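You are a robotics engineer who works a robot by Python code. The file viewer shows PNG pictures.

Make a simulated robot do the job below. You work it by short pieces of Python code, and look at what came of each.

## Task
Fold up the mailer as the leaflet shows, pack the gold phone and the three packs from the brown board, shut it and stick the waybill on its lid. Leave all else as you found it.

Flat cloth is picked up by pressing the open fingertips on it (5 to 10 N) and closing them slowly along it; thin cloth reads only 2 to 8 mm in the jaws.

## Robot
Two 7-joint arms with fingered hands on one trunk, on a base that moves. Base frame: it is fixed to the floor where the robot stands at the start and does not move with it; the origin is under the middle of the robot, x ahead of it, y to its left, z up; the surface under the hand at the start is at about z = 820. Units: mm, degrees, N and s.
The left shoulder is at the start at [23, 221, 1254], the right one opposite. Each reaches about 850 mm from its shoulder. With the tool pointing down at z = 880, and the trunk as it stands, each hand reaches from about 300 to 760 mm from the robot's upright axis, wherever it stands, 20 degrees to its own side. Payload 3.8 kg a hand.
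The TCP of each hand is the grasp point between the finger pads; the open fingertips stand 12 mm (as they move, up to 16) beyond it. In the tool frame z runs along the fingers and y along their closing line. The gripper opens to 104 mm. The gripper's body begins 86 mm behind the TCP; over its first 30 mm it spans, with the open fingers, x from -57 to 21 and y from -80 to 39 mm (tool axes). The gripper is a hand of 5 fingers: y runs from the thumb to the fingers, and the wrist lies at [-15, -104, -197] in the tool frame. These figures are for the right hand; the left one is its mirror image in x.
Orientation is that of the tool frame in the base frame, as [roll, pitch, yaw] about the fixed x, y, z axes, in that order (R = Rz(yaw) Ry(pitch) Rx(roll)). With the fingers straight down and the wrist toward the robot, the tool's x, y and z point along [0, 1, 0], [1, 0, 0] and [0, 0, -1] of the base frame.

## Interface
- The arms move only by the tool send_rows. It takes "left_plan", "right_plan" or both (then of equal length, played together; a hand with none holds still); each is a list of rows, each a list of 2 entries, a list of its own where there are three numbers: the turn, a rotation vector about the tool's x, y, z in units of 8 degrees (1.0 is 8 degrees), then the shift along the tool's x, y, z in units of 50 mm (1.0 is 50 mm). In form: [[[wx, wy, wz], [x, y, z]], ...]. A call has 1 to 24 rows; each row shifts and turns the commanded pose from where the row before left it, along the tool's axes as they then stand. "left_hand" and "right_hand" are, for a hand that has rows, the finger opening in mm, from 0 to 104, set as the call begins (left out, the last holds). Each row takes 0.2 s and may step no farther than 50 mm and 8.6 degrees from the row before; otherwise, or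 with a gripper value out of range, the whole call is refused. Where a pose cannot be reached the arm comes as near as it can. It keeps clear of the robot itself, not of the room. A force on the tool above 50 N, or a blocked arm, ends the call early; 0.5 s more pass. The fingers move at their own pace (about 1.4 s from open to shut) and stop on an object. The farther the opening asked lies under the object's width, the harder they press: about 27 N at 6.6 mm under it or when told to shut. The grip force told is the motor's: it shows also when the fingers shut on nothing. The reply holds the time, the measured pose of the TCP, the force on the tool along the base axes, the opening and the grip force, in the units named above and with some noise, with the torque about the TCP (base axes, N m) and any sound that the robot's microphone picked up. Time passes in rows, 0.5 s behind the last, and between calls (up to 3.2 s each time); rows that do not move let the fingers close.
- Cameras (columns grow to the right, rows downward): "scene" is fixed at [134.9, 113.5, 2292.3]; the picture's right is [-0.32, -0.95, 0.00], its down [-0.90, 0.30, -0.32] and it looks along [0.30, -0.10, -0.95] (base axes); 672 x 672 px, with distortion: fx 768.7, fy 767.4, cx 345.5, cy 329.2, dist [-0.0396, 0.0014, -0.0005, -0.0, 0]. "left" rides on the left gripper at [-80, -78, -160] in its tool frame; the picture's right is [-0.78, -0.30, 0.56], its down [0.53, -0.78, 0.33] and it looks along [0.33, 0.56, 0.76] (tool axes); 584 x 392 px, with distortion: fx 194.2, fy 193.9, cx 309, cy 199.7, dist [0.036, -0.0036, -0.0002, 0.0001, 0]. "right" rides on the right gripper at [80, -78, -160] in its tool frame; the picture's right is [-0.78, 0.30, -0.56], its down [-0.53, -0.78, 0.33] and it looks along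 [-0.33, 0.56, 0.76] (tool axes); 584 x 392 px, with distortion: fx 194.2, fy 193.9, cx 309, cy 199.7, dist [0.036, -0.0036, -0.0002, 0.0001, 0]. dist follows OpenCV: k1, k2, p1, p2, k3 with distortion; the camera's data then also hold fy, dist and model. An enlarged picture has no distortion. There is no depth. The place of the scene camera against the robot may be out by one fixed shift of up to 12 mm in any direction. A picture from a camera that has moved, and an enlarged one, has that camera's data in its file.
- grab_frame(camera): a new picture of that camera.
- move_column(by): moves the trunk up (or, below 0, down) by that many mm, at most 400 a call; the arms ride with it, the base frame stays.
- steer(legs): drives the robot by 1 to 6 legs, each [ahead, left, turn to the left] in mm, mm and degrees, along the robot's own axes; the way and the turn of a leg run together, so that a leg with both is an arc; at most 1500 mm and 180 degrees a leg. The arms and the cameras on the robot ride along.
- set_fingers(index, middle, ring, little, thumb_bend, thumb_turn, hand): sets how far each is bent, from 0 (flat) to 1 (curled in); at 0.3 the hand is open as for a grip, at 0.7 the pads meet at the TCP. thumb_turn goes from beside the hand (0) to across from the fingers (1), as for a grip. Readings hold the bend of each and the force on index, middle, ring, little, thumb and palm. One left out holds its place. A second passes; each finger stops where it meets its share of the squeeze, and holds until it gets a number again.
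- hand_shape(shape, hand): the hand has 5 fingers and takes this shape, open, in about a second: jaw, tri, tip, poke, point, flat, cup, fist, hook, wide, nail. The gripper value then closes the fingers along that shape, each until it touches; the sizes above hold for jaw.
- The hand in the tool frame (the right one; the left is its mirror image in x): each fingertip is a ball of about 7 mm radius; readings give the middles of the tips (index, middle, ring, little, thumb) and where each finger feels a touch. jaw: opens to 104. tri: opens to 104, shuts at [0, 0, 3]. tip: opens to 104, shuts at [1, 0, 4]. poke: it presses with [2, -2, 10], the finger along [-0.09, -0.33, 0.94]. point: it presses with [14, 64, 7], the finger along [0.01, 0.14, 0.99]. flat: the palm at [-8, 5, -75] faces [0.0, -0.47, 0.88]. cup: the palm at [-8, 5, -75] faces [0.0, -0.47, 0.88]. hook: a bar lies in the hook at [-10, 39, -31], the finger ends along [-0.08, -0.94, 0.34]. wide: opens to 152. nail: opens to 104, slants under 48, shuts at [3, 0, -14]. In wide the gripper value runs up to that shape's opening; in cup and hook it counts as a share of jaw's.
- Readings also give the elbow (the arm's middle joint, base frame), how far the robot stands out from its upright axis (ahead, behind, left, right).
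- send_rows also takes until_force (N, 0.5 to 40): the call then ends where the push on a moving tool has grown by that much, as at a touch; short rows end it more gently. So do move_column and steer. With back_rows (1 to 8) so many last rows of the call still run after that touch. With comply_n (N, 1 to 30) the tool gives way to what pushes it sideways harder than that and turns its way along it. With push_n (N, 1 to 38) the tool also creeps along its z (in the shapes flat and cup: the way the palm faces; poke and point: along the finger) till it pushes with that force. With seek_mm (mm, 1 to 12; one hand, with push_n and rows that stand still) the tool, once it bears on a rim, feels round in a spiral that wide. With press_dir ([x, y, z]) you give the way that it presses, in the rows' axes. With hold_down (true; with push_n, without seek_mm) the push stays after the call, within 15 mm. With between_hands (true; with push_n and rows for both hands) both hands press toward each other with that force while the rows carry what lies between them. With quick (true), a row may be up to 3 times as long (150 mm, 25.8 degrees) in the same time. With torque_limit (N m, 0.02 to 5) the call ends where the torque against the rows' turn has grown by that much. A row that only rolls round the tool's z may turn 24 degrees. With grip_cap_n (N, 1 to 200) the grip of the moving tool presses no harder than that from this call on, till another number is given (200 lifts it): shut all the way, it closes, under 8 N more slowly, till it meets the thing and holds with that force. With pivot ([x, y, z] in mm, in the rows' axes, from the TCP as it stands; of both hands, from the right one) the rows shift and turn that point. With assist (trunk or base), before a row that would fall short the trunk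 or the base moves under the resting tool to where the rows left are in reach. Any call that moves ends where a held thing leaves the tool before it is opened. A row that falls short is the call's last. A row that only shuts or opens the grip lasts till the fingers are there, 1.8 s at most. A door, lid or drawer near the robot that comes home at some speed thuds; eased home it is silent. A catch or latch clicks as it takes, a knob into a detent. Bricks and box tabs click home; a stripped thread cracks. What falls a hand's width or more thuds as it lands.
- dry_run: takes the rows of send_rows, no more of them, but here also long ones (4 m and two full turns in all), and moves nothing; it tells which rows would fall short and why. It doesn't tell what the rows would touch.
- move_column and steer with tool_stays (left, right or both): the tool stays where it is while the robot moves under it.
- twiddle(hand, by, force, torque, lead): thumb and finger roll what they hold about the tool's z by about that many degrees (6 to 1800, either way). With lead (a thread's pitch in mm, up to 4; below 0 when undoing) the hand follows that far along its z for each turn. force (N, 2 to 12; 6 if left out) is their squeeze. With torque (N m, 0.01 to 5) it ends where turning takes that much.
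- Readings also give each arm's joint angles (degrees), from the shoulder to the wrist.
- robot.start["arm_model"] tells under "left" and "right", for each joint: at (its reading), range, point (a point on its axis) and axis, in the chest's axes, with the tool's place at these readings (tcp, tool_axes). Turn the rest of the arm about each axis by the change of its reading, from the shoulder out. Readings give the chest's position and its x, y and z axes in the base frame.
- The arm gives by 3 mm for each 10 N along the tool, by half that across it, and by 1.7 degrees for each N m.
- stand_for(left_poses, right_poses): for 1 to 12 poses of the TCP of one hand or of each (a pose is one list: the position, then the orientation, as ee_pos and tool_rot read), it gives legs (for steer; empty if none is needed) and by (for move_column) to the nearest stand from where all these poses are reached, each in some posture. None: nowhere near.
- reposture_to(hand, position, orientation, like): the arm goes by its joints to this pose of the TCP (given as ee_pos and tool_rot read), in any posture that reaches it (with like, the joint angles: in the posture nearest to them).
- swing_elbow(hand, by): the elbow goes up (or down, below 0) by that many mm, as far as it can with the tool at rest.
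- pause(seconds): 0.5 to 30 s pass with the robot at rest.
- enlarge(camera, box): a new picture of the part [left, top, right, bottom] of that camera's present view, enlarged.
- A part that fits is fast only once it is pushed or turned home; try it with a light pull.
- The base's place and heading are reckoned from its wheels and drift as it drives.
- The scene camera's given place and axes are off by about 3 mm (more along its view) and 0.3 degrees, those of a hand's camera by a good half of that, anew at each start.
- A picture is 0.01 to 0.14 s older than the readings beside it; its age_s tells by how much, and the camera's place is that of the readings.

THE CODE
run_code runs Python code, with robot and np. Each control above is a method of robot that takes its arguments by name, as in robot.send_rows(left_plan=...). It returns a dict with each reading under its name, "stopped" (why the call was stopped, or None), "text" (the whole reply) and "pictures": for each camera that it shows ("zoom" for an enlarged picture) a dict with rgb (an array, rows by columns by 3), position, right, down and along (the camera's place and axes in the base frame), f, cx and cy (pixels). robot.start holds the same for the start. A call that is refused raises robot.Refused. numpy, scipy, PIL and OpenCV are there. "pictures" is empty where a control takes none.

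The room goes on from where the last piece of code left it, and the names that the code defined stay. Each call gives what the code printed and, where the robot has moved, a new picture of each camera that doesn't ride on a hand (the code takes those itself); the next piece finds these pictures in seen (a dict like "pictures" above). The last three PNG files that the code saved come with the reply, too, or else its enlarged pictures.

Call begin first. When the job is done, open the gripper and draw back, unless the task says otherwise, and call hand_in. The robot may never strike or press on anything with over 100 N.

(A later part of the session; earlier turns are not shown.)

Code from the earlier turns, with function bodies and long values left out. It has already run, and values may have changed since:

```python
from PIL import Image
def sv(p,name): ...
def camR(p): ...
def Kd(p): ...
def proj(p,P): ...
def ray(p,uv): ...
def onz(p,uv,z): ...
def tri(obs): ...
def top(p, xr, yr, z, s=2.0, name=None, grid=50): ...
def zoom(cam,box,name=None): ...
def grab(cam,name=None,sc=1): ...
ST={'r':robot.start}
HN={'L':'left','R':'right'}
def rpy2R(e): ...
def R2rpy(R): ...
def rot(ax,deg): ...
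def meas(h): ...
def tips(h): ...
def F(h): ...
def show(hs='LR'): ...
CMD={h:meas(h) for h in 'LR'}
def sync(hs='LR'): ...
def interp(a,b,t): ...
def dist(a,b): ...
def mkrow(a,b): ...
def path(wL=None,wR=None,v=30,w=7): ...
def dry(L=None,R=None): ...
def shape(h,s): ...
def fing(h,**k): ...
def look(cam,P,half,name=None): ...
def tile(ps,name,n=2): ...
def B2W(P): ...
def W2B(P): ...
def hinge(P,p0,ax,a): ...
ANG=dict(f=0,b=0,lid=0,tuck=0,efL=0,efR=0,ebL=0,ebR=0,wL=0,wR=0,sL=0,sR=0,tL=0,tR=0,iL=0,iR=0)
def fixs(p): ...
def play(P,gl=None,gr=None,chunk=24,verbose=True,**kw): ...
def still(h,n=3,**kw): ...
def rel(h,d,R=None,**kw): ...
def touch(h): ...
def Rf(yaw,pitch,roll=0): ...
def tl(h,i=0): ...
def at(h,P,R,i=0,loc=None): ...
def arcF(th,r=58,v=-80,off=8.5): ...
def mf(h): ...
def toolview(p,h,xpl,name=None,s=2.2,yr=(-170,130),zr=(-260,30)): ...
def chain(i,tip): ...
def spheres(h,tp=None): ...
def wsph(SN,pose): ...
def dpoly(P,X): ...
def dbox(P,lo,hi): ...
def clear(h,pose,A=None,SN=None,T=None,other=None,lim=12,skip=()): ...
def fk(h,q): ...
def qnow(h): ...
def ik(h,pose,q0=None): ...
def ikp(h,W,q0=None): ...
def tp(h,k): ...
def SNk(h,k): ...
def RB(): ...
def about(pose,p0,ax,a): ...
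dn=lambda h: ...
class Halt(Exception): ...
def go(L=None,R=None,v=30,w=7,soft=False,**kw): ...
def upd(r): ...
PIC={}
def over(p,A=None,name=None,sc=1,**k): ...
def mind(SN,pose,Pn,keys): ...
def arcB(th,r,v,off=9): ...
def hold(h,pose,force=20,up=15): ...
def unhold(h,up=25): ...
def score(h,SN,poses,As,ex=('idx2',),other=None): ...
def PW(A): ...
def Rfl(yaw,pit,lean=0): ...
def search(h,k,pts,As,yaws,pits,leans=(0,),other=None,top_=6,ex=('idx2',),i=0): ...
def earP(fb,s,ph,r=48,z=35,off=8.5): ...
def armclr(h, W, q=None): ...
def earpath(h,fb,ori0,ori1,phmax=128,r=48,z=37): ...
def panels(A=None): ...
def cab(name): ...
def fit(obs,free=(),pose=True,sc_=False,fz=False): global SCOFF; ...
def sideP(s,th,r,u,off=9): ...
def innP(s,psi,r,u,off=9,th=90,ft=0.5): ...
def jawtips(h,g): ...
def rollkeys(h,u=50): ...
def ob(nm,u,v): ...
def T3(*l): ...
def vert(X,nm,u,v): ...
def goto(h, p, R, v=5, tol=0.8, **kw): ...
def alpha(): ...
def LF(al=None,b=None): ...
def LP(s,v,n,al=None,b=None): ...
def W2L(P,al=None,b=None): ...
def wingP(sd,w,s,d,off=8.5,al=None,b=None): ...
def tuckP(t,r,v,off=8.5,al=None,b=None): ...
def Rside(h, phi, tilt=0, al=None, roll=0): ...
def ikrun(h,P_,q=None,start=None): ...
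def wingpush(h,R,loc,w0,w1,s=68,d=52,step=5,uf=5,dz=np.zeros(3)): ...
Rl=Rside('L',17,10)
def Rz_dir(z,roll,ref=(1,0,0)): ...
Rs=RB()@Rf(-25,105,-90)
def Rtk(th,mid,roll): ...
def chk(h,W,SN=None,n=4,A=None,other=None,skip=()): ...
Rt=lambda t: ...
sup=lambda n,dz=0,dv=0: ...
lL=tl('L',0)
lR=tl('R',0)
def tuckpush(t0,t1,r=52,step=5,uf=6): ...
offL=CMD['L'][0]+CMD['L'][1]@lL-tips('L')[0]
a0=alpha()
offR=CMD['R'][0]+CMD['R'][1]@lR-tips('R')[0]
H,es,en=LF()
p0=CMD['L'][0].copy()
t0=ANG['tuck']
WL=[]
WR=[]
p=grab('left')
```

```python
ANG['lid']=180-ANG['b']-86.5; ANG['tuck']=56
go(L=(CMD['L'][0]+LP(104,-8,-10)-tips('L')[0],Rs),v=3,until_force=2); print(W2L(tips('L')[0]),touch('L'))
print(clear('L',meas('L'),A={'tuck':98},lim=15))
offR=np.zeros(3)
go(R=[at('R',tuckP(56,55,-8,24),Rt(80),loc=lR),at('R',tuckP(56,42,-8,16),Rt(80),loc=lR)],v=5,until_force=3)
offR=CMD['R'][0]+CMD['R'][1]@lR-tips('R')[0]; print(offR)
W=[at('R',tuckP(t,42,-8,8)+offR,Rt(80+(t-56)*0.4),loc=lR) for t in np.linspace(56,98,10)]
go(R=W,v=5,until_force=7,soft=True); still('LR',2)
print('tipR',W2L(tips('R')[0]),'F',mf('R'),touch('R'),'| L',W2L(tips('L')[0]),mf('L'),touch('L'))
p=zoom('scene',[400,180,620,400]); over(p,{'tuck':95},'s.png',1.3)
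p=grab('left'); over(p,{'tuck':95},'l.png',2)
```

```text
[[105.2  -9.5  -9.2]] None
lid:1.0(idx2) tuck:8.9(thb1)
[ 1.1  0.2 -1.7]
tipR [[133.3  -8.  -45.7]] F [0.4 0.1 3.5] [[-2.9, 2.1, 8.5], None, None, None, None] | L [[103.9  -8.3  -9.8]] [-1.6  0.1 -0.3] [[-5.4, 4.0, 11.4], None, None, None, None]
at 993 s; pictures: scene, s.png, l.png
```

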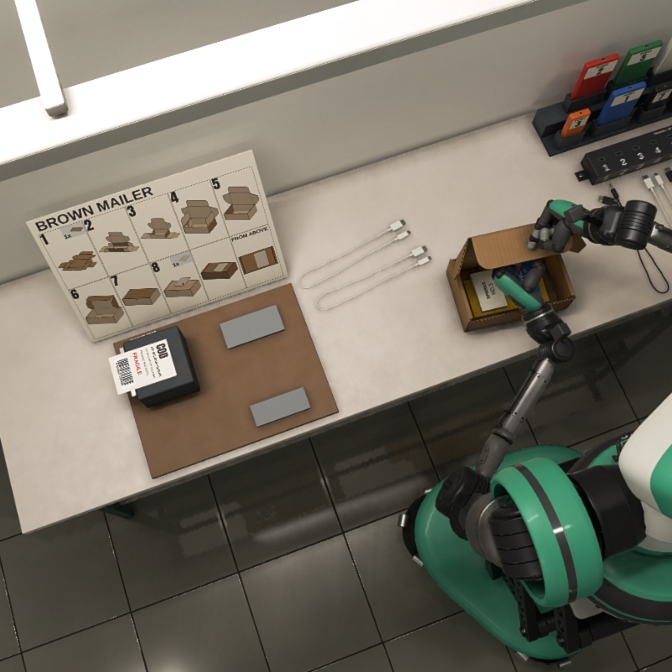

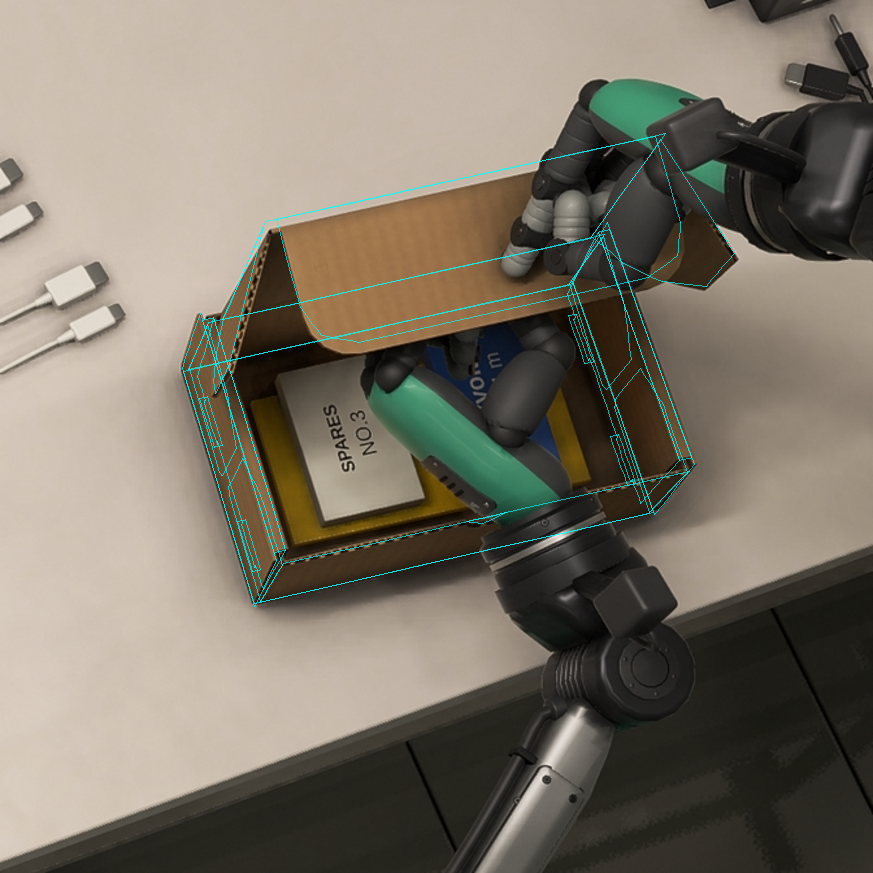

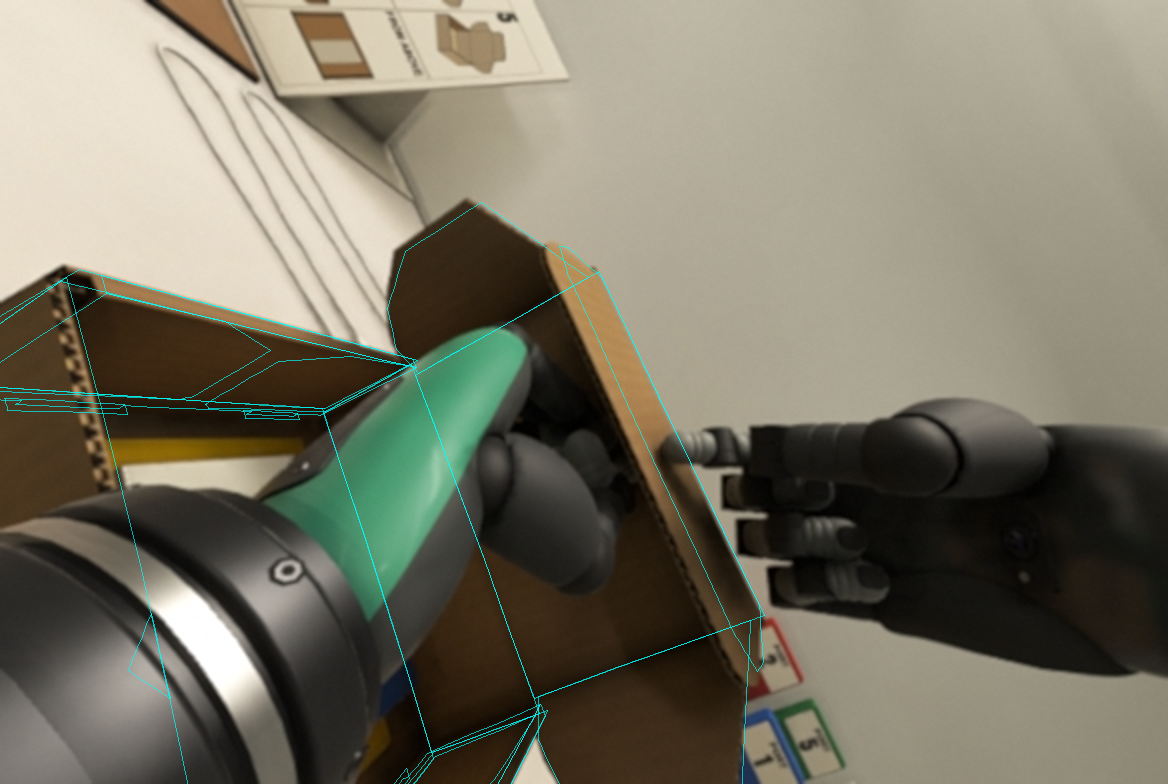

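```python
go(R=[at('R',tuckP(t,44,-8,8)+offR,Rt(80+(t-56)*0.4),loc=lR) for t in (88,78,68,58)]+[at('R',tuckP(58,44,-8,35),Rt(80),loc=lR)],v=6,soft=True)
rel('R',[0,-150,10],v=25)
ANG['tuck']=69
vv=-8
wL_=[sup(-90,-3),sup(-90,100),sup(-50,110,100),sup(-30,100,230)]
print(chk('L',wL_),dry(L=wL_))
def vg(h,al,s=97,d=38,w=96,phi=30,back=8.0,dv=0,b=None,off=10,tilt=0):
    sd=1 if h=='L' else -1; R=Rside(h,phi,tilt,al)
    th=wingP(sd,w,s,d,off,al,b)+RB()@np.array([0,sd*dv,0]); nth=-d*np.sin(np.radians(w))+off*np.cos(np.radians(w))
    L=(back-nth)/np.cos(np.radians(phi)); g=L-14
    return (th-R@np.array([0,-L/2,3.3]),R),g
def tritips(h,g):
    t=np.array([[8.5,g/2+7,4.3],[-9,g/2+7,3.6],[-24.5,-6,-62],[-36.7,-7.5,-68],[0,-g/2-7,3.3]])
    if h=='L': t[:,0]*=-1
    return t
for phi in (22,30,38):
  for h in 'LR':
    als=(87,70,50,33); P_=[vg(h,a,phi=phi)[0] for a in als]; g=vg(h,87,phi=phi)[1]; SN=spheres(h,tritips(h,g))
    As=[PW({'lid':180-ANG['b']-a,'wL':96,'wR':96}) for a in als]
    q0=np.array([34,44,-37,74,138,-54,-10.]) if h=='L' else np.array([33,35,-22,66,121,-68,-2.])
    em,qs=ikrun(h,P_,q=q0,start=P_[0])
    print(phi,h,'g %.0f'%g,'clr %.1f'%score(h,SN,P_,As,('idx2','mid2','thb2')),'err %.1f'%em,qs[0],qs[-1],armclr(h,P_,q=np.array(qs[0],float)))
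```

```text
[] every row is in reach
left fingertips at the last pose, as now bent (base frame): [[630.0, -173.0, 1098.0], [588.0, -154.0, 1075.0], [584.0, -155.0, 1057.0], [581.0, -155.0, 1043.0], [590.0, -154.0, 1091.0]]
22 L g 37 clr 11.7 err 0.0 [45, 29, -40, 57, 139, -68, -12] [31, 26, -28, 60, 139, -81, -70] [108, 92, 67, 41]
22 R g 37 clr 11.7 err 0.0 [28, 30, -19, 74, 125, -63, -3] [16, 22, -7, 75, 127, -77, -64] [108, 92, 67, 41]
30 L g 40 clr 12.9 err 0.0 [53, 23, -43, 42, 138, -80, -14] [36, 27, -32, 61, 135, -81, -67] [109, 103, 87, 68]
30 R g 40 clr 12.9 err 0.0 [35, 28, -22, 63, 125, -73, -5] [19, 25, -11, 76, 123, -78, -60] [110, 103, 87, 68]
38 L g 45 clr 13.8 err 1.6 [66, 10, -44, 11, 133, -97, -23] [40, 27, -34, 61, 130, -83, -64] [112, 114, 107, 94]
38 R g 45 clr 13.8 err 0.0 [44, 24, -25, 51, 124, -84, -8] [24, 27, -15, 76, 119, -79, -57] [111, 114, 107, 94]
at 998 s; pictures: scene
```

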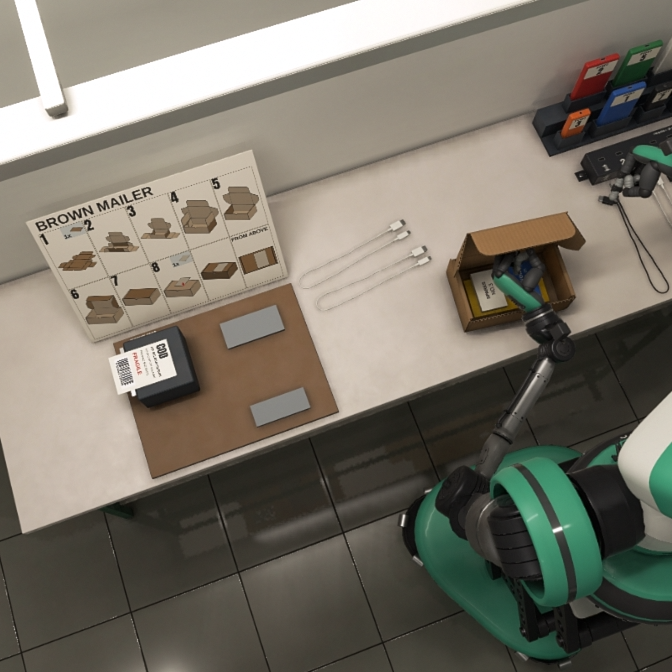

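```python
go(L=wL_[0],v=12,until_force=3,soft=True); go(L=wL_[1:],v=25)
PL,g=vg('L',87,dv=70,back=18); PR,g=vg('R',87,dv=70,back=18); print(g)
wL2=[(np.array([600,-150,1050.]),Rl),(PL[0]+[0,30,20],PL[1])]
print(dry(L=wL2)); go(L=wL2,v=25,w=5); show('L')
wR2=[(PR[0]+[0,-30,60],PR[1])]; print(chk('R',wR2),dry(R=wR2)); go(R=wR2,v=25,w=6); show('R')
shape('L','tri'); shape('R','tri'); still('LR',6,gl=g,gr=g)
print(chk('L',[PL]),chk('R',[PR]))
go(L=PL,R=PR,v=15); still('LR',2); show()
print(np.round(ST['r']['left_fingertips'],1),np.round(ST['r']['right_fingertips'],1))
def big(p,name,sc):
    I=Image.fromarray(np.asarray(p['rgb']).astype(np.uint8)); I=I.resize((int(I.width*sc),int(I.height*sc)),Image.BICUBIC); I.save(name+'.png'); PIC[name]=(p,sc)
big(zoom('scene',[410,180,610,380]),'s',1.5)
big(look('left',B2W([90,30,130]),150),'l',2); big(look('right',B2W([90,-30,130]),150),'r',2)
```

```text
51.629849203382236
every row is in reach
left fingertips at the last pose, as now bent (base frame): [[645.0, -211.0, 1009.0], [671.0, -168.0, 999.0], [674.0, -160.0, 983.0], [677.0, -154.0, 970.0], [667.0, -173.0, 1014.0]]
L p [ 647.1 -210.8 1005.1] rpy [120.4  87.3  -4.7] F [ 0.2 -0.3  0. ] gap 0.0 ff [0.0, 0.1, 0.1, 0.0, 0.0, 0.0] q [69, 21, -66, 12, -22, 99, 157]
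[] every row is in reach
right fingertips at the last pose, as now bent (base frame): [[614.0, -584.0, 1052.0], [633.0, -631.0, 1043.0], [635.0, -639.0, 1027.0], [638.0, -646.0, 1014.0], [631.0, -625.0, 1058.0]]
R p [ 616.6 -583.9 1050. ] rpy [120.7 -86.5 174.3] F [-0.4 -0.2  0.6] gap 0.0 ff [0.0, 0.0, 0.0, 0.1, 0.1, 0.0] q [38, 33, -10, 63, 124, -85, 2]
[] []
L p [ 646.2 -240.2  987.1] rpy [122.9  87.3  -2.2] F [-0.4  0.9  0.9] gap 50.8 ff [0.0, 0.1, 0.0, 0.1, 0.1, 0.0] q [67, 19, -67, 12, -21, 96, 155]
R p [ 617.3 -555.7  988.6] rpy [124.7 -86.6 170.3] F [-0.8  0.5  0.3] gap 51.9 ff [0.0, 0.0, 0.1, 0.0, 0.0, 0.0] q [36, 28, -12, 57, 121, -84, -6]
[[ -8.1  33.6   3.8]
 [  9.1  33.4   3.9]
 [ 25.6  -6.8 -55.5]
 [ 37.1  -9.2 -61.3]
 [ -0.6 -34.1   3. ]] [[  8.9  32.    4.3]
 [ -8.7  32.7   3.8]
 [-24.3  -7.2 -55.1]
 [-36.   -7.6 -60.9]
 [ -0.4 -34.5   2.9]]
at 1020 s; pictures: scene, s.png, l.png, r.png
```

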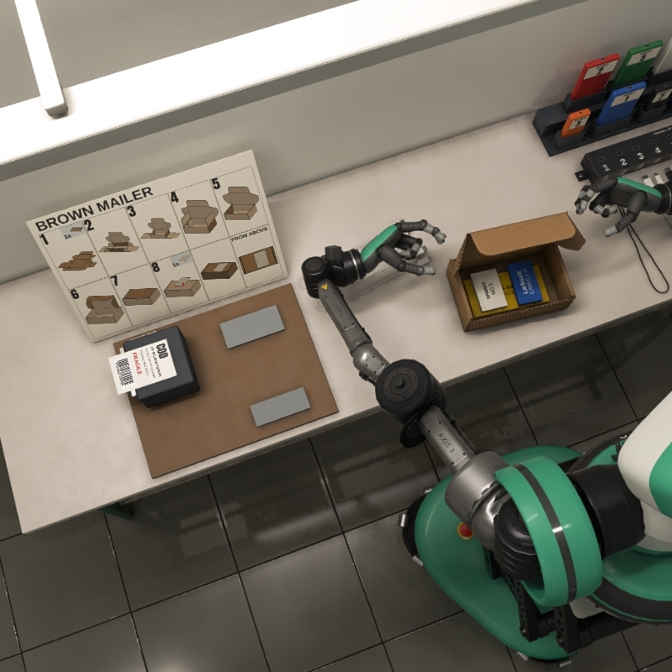

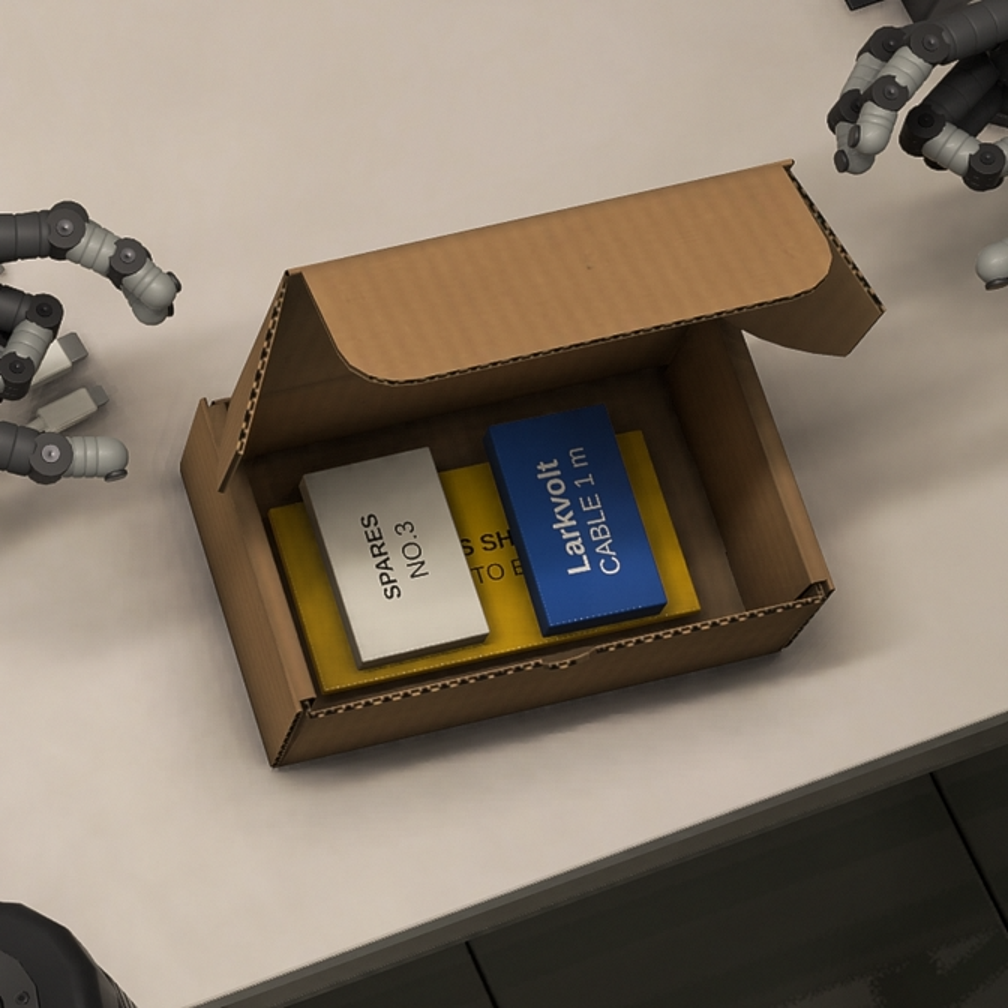

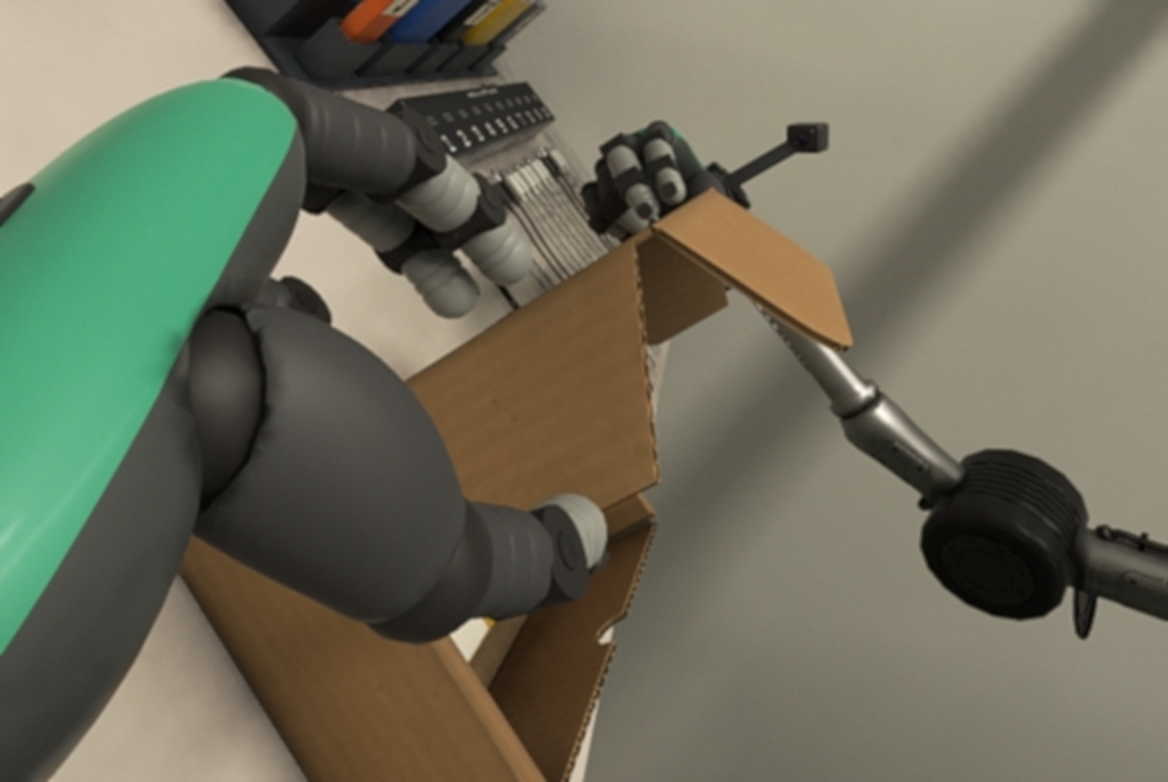

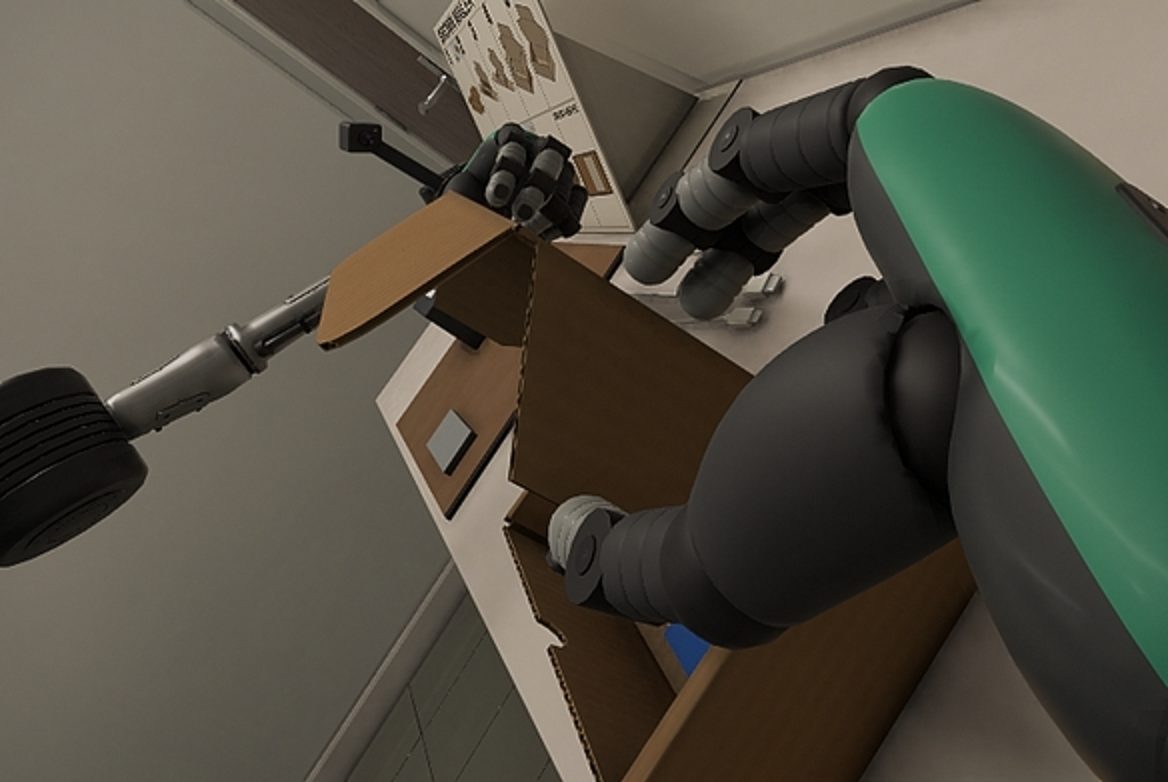

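```python
fit({'s':[('wL',3,221,491),('wL',4,241,456),('wR',4,884,311),('lid',1,287,271),('lid',2,791,160),('f',1,309,715),('f',2,826,596),('sL',0,274,767),('wR',3,846,356),('sR',1,833,588),('sL',3,180,468),('sL',2,203,399),('base',3,783,648)],
     'l':[('wL',4,657,483),('wL',5,635,244),('f',2,655,517),('tuck',7,655,229),('lid',2,711,190)],
     'r':[('wR',4,512,481),('wR',5,537,240),('f',1,506,526),('lid',1,452,193),('wL',4,521,345)]},free=('b','lid','wL','wR','f'))
print(alpha())
upd(robot.move_column(by=-60,tool_stays='both')); sync(); show()
a0=alpha()
for h in 'LR':
    W=[vg(h,a0,dv=25,back=16)[0],vg(h,a0,back=12)[0]]+[vg(h,a)[0] for a in (80,70,60,50,40,33)]
    print(dry(**{h:W})); print(ikrun(h,W),armclr(h,W))
over(PIC['l'][0],None,'l.png',2); over(PIC['r'][0],None,'r.png',2)
```

```text
o [ 517.6 -388.8  822.5] yaw -4.82 SCOFF [  3. -13.   0.] {'b': 90.6, 'lid': 2.3, 'wL': 62.3, 'wR': 65.5, 'f': 88.2} res [ 0.8  2.7  1.8  1.1  1.1  1.5  1.4  0.9  1.6  0.4  1.1  1.2  0.8  1.4
  1.8  4.8 34.   3.7  1.1  2.8  0.8  1.1 48.7]
87.14813656173612
L p [ 647.1 -238.8  987. ] rpy [120.3  87.1  -4.7] F [ 0.5 -0.3  0.7] gap 50.8 ff [0.0, 0.0, 0.0, 0.0, 0.1, 0.1] q [66, 38, -63, 51, -20, 79, 166]
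R p [ 616.2 -557.   989.8] rpy [125.7 -86.6 169.2] F [0.3 1.1 0. ] gap 51.9 ff [0.0, 0.0, 0.0, 0.1, 0.1, 0.0] q [35, 34, -11, 73, 124, -79, 4]
every row is in reach
left fingertips at the last pose, as now bent (base frame): [[573.0, -321.0, 960.0], [588.0, -323.0, 951.0], [604.0, -253.0, 938.0], [615.0, -247.0, 932.0], [552.0, -285.0, 908.0]]
(np.float64(0.000633638669026245), [[79, 39, -91, 57, 2, 71, 157], [79, 39, -91, 60, 2, 67, 157], [77, 41, -90, 64, 2, 66, 149], [75, 44, -87, 69, 1, 65, 139], [72, 46, -85, 72, 0, 64, 128], [69, 47, -83, 74, -1, 65, 118], [66, 48, -81, 76, -2, 65, 107], [64, 48, -79, 76, -2, 66, 99]]) [110, 110, 108, 103, 96, 87, 76, 68]
every row is in reach
right fingertips at the last pose, as now bent (base frame): [[561.0, -464.0, 961.0], [576.0, -465.0, 952.0], [581.0, -537.0, 938.0], [591.0, -543.0, 934.0], [535.0, -496.0, 908.0]]
(np.float64(0.00047067513134239783), [[36, 30, -14, 74, 121, -75, 6], [36, 29, -15, 76, 120, -72, 7], [33, 29, -13, 79, 120, -72, 0], [30, 28, -11, 83, 120, -72, -9], [26, 27, -9, 85, 119, -73, -19], [24, 26, -7, 87, 119, -74, -30], [21, 25, -5, 88, 119, -76, -41], [20, 24, -4, 89, 118, -77, -48]]) [110, 108, 105, 101, 93, 86, 76, 68]
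at 1023 s; pictures: scene, l.png, r.png
```

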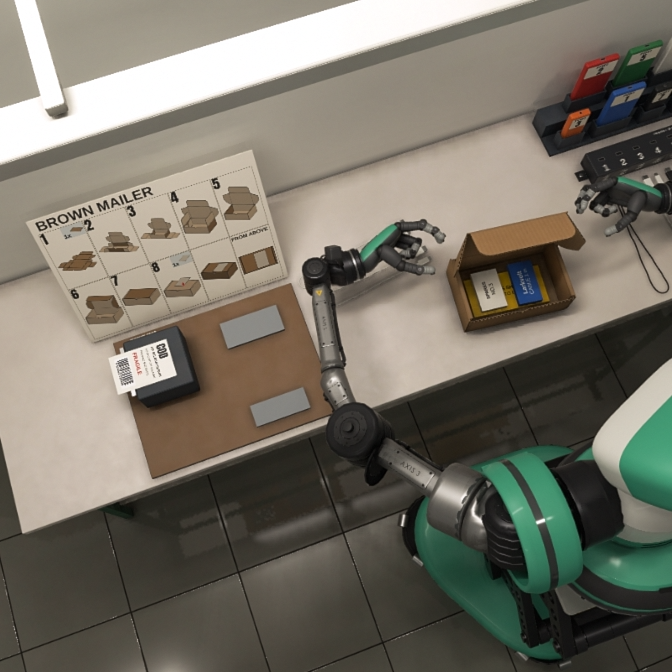

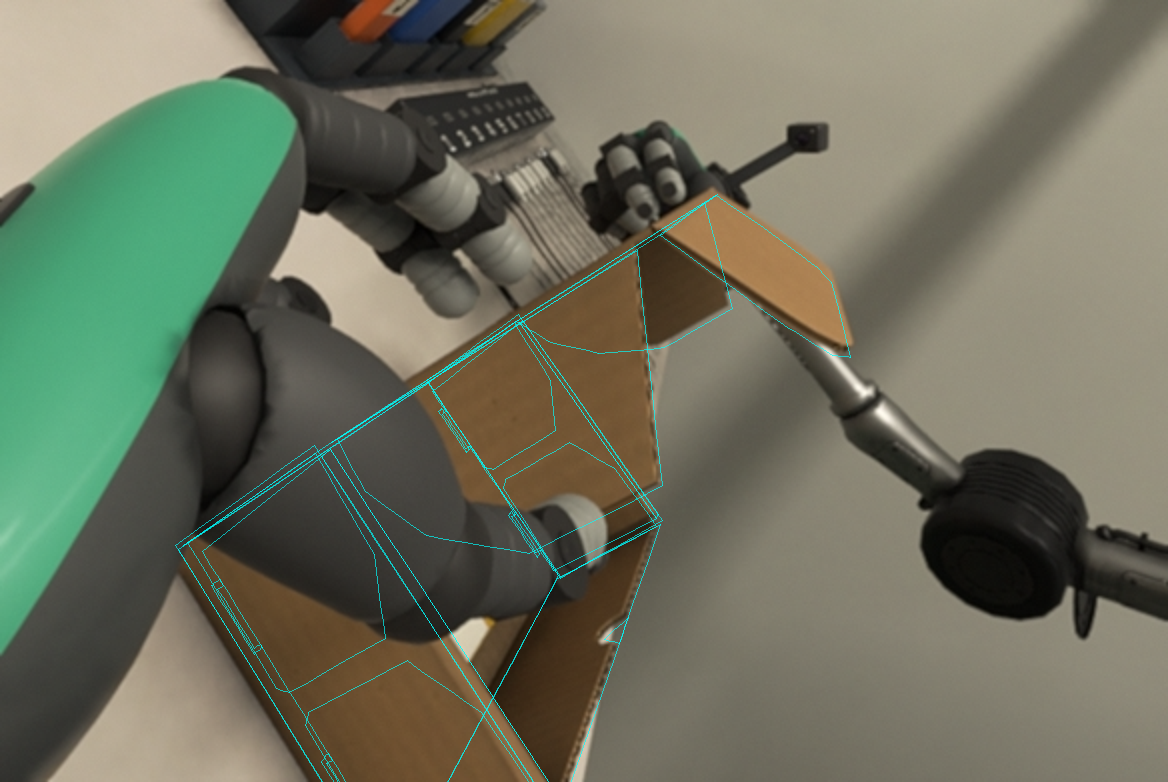

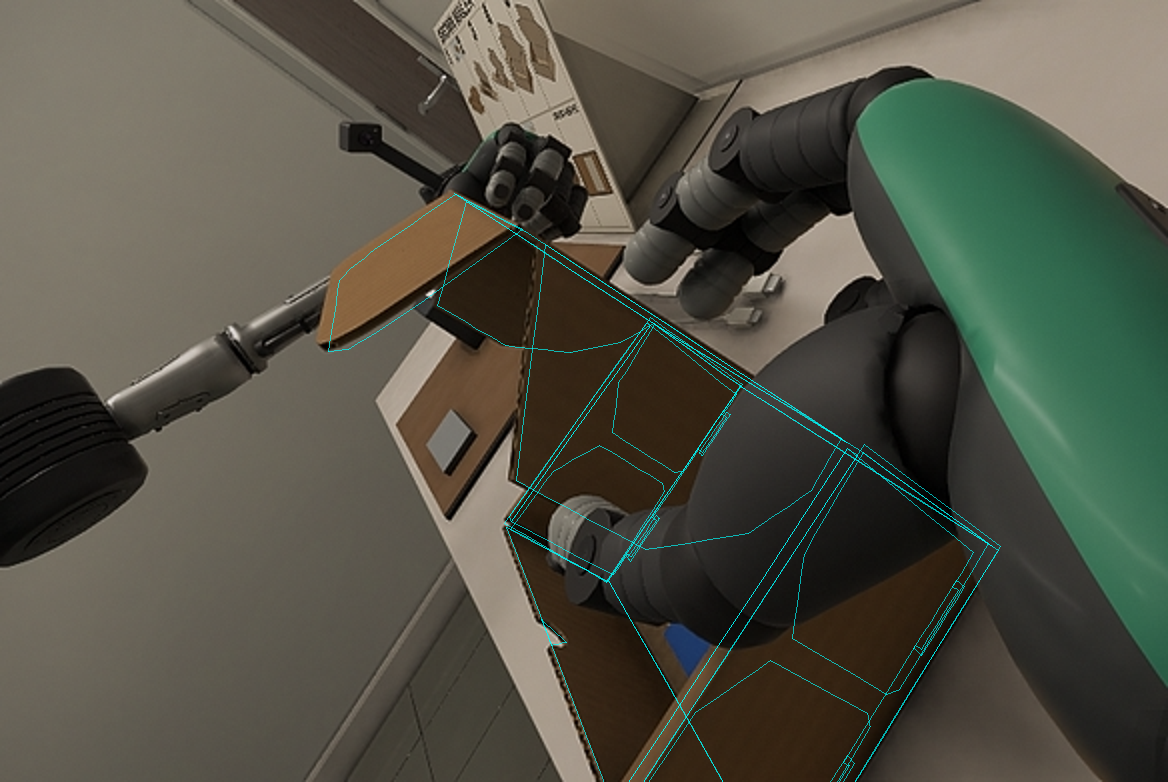

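```python
def VG(h,al,dn=0,**k):
    kk=dict(s=95,d=41,back=9); kk.update(k)
    (p,R),g=vg(h,al,**kk); H,es,en=LF(al); return (p+RB()@en*dn,R)
g=vg('L',87,s=95,d=41,back=9)[1]; print(g)
go(L=VG('L',a0,6,dv=45),R=VG('R',a0,6,dv=45),gl=g,gr=g,v=8); still('LR',2)
OFF={h:CMD[h][0]-meas(h)[0] for h in 'LR'}; print(OFF)
def VO(h,*a,**k):
    p,R=VG(h,*a,**k); return (p+OFF[h],R)
go(L=VO('L',a0,5,dv=8),R=VO('R',a0,5,dv=8),v=4,until_force=4,soft=True); still('LR',2)
def rep():
    for h in 'LR': print(h,W2L(tips(h))[[0,1,4]].tolist(),'F',mf(h),'ff',ST['r'][HN[h]+'_finger forces'],touch(h))
rep()
go(L=VO('L',a0,2),R=VO('R',a0,2),v=3,until_force=4,soft=True); still('LR',2); rep()
A={'wL':95,'wR':95}
over(zoom('scene',[410,180,610,380]),A,'s.png',1.5)
over(look('left',B2W([100,60,110]),110),A,'l.png',2); over(look('right',B2W([100,-60,110]),110),A,'r.png',2)
```

```text
44.68266926200406
{'L': array([0.6, 0.6, 0.4]), 'R': array([-1.1, -0.6,  0.3])}
L [[102.7, 81.1, 15.6], [85.6, 81.1, 13.9], [95.9, 111.6, -36.7]] F [0.  1.2 0. ] ff [0.0, 0.0, 0.0, 0.0, 1.1, 0.1] [None, None, None, None, [0.2, -28.1, 9.9]]
R [[103.8, -82.2, 13.6], [86.1, -81.1, 13.5], [96.0, -112.5, -37.3]] F [ 0.1 -0.7  0.3] ff [0.0, 0.0, 0.0, 0.0, 0.8, 0.1] [None, None, None, None, [0.3, -28.8, 9.9]]
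L [[102.3, 72.2, 11.6], [85.2, 72.3, 9.9], [95.5, 102.8, -40.7]] F [-0.   1.2  0.1] ff [0.0, 0.0, 0.0, 0.1, 1.6, 0.1] [None, None, None, None, [0.3, -27.6, 9.2]]
R [[102.1, -74.9, 10.0], [84.4, -73.9, 9.9], [93.7, -103.8, -41.4]] F [ 0.3 -1.   0.6] ff [0.0, 0.1, 0.0, 0.1, 1.3, 0.0] [None, None, None, None, [-0.1, -27.2, 9.7]]
at 1031 s; pictures: scene, s.png, l.png, r.png
```

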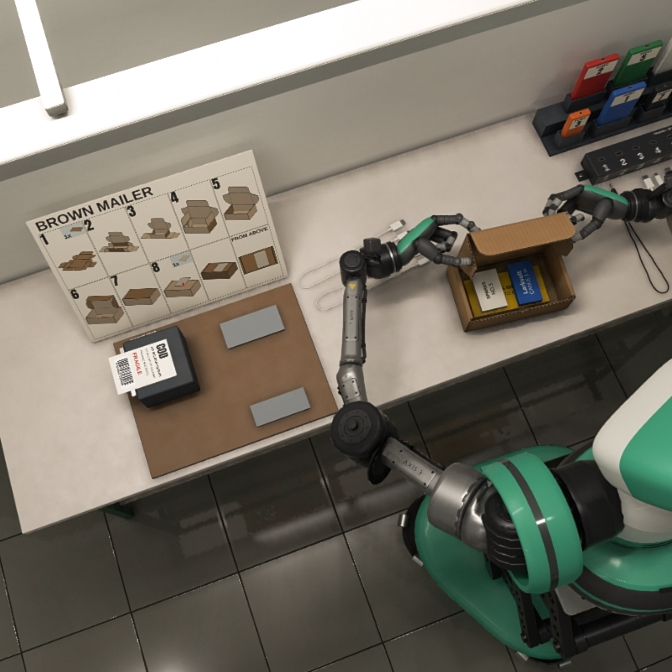

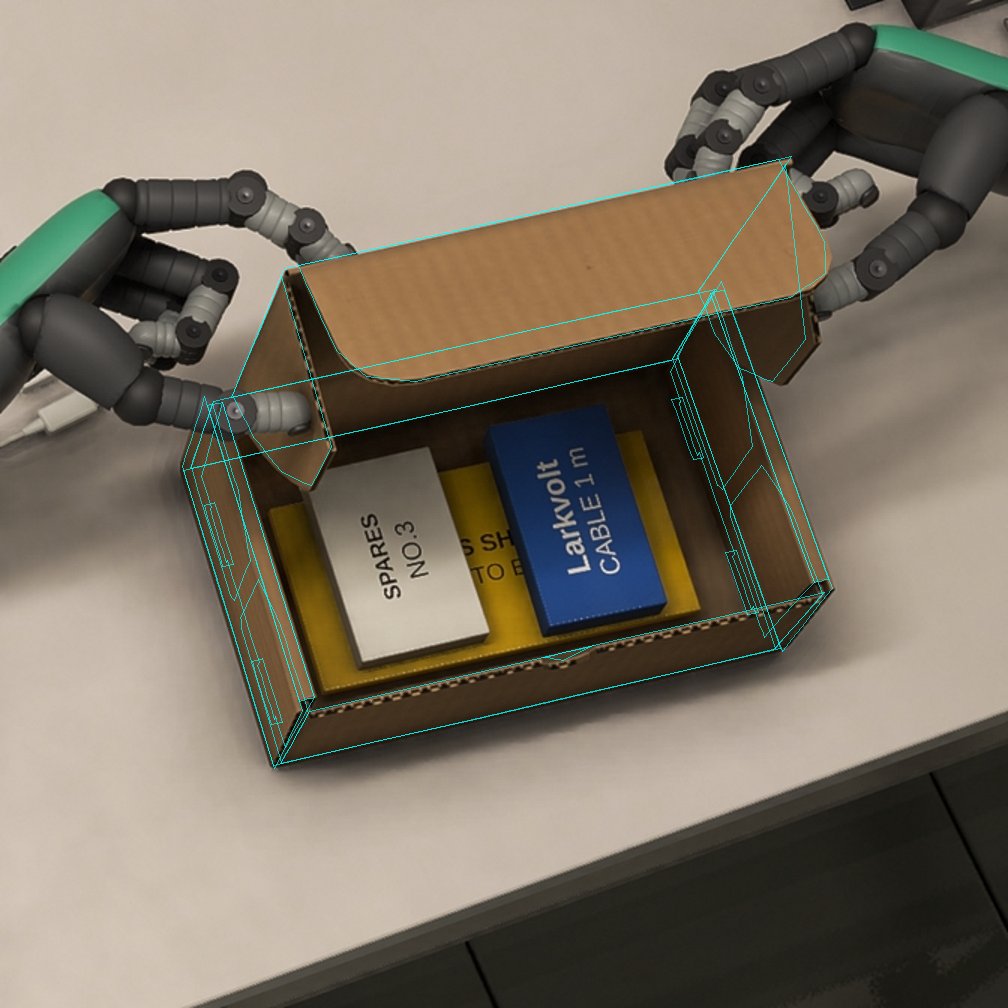

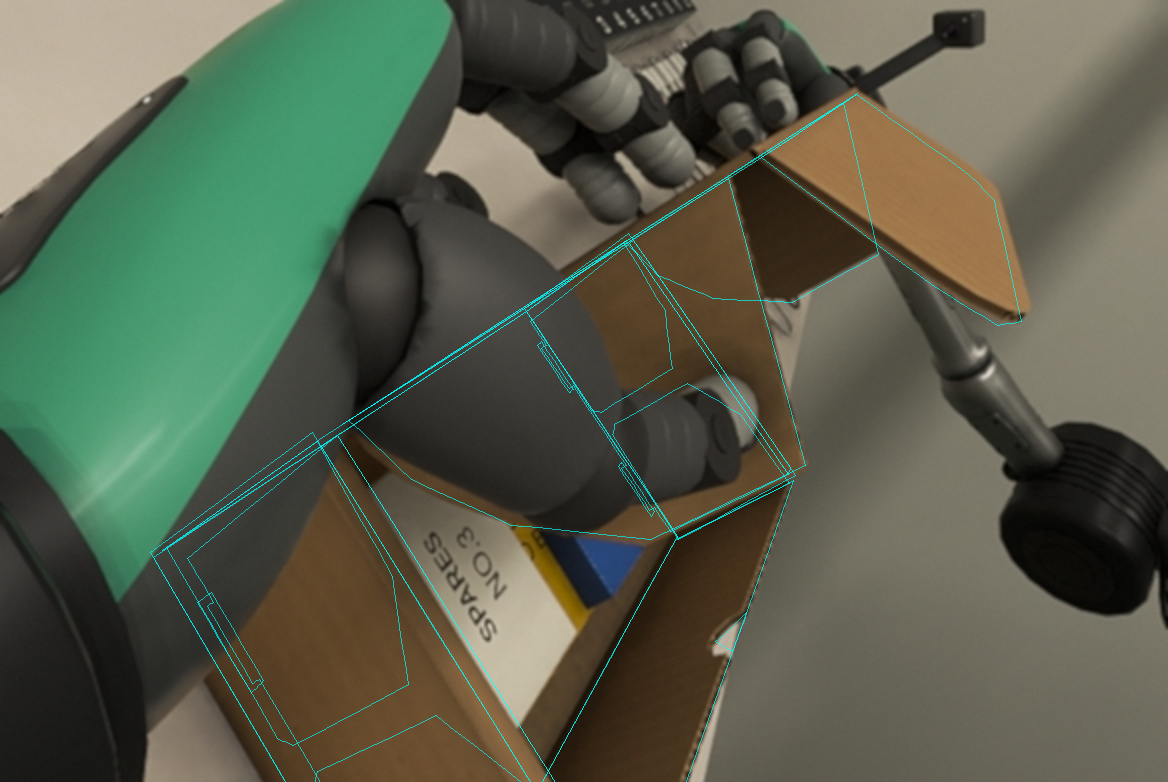

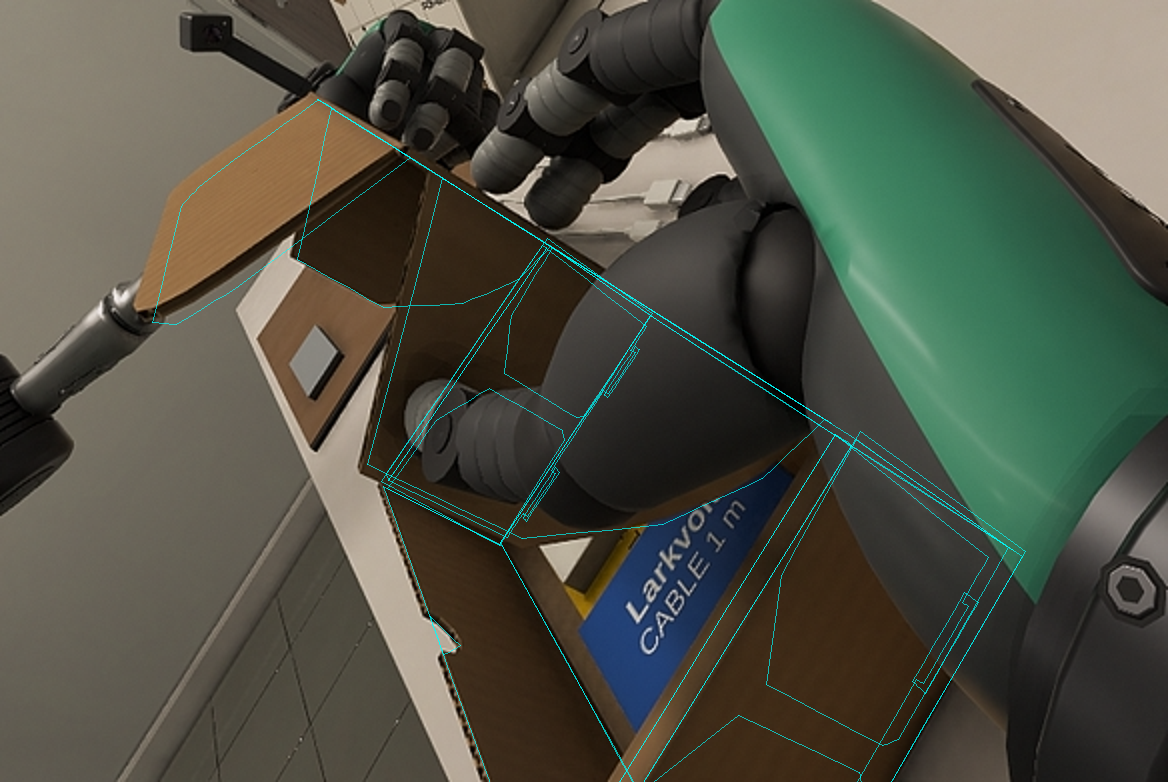

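```python
OFF['R']=OFF['R']+RB()@np.array([0,2,0])
def swing(a1,a2,uf=4,step=2.5,s1=95,s2=95,dn=0):
    n=int(np.ceil(abs(a2-a1)/step)); al=np.linspace(a1,a2,n+1)[1:]; ss=np.linspace(s1,s2,n+1)[1:]
    r=go(L=[VO('L',a,dn,s=s) for a,s in zip(al,ss)],R=[VO('R',a,dn,s=s) for a,s in zip(al,ss)],v=6,until_force=uf,soft=True); still('LR',2)
    ANG['lid']=180-ANG['b']-a2; rep(); return r
ANG['wL']=ANG['wR']=95
r=swing(a0,76,s1=96,s2=94.5)
if not r['stopped']: r=swing(76,62,s1=94.5,s2=93.5)
over(zoom('scene',[410,180,610,380]),None,'s.png',1.5)
over(look('left',B2W([100,60,90]),100),None,'l.png',2); over(look('right',B2W([100,-60,90]),100),None,'r.png',2)
```

```text
L [[101.1, 73.1, 9.9], [84.7, 72.6, 9.0], [94.3, 103.7, -42.5]] F [0.7 1.2 0.2] ff [0.4, 0.1, 0.0, 0.0, 1.2, 0.0] [[-9.2, 23.6, 7.1], None, None, None, [-0.2, -27.0, 9.7]]
R [[102.9, -70.4, 9.4], [84.3, -70.6, 9.4], [94.2, -100.8, -42.8]] F [ 0.2 -1.3  0.9] ff [0.0, 0.2, 0.0, 0.0, 1.3, 0.0] [None, None, None, None, [0.4, -27.4, 9.1]]
L [[100.8, 73.4, 9.2], [83.4, 72.3, 9.9], [92.9, 103.8, -42.5]] F [1.  1.4 1.2] ff [1.0, 0.1, 0.0, 0.1, 0.9, 0.0] [[-8.8, 24.7, 6.4], None, None, None, [0.1, -27.2, 9.0]]
R [[103.7, -71.2, 8.0], [85.1, -70.7, 7.4], [95.0, -100.1, -44.1]] F [ 0.6 -1.3  0.9] ff [0.7, 0.5, 0.1, 0.0, 1.4, 0.0] [[9.3, 24.1, 6.8], [-8.9, 24.2, 6.7], None, None, [-0.3, -27.5, 8.5]]
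at 1036 s; pictures: scene, s.png, l.png, r.png
```

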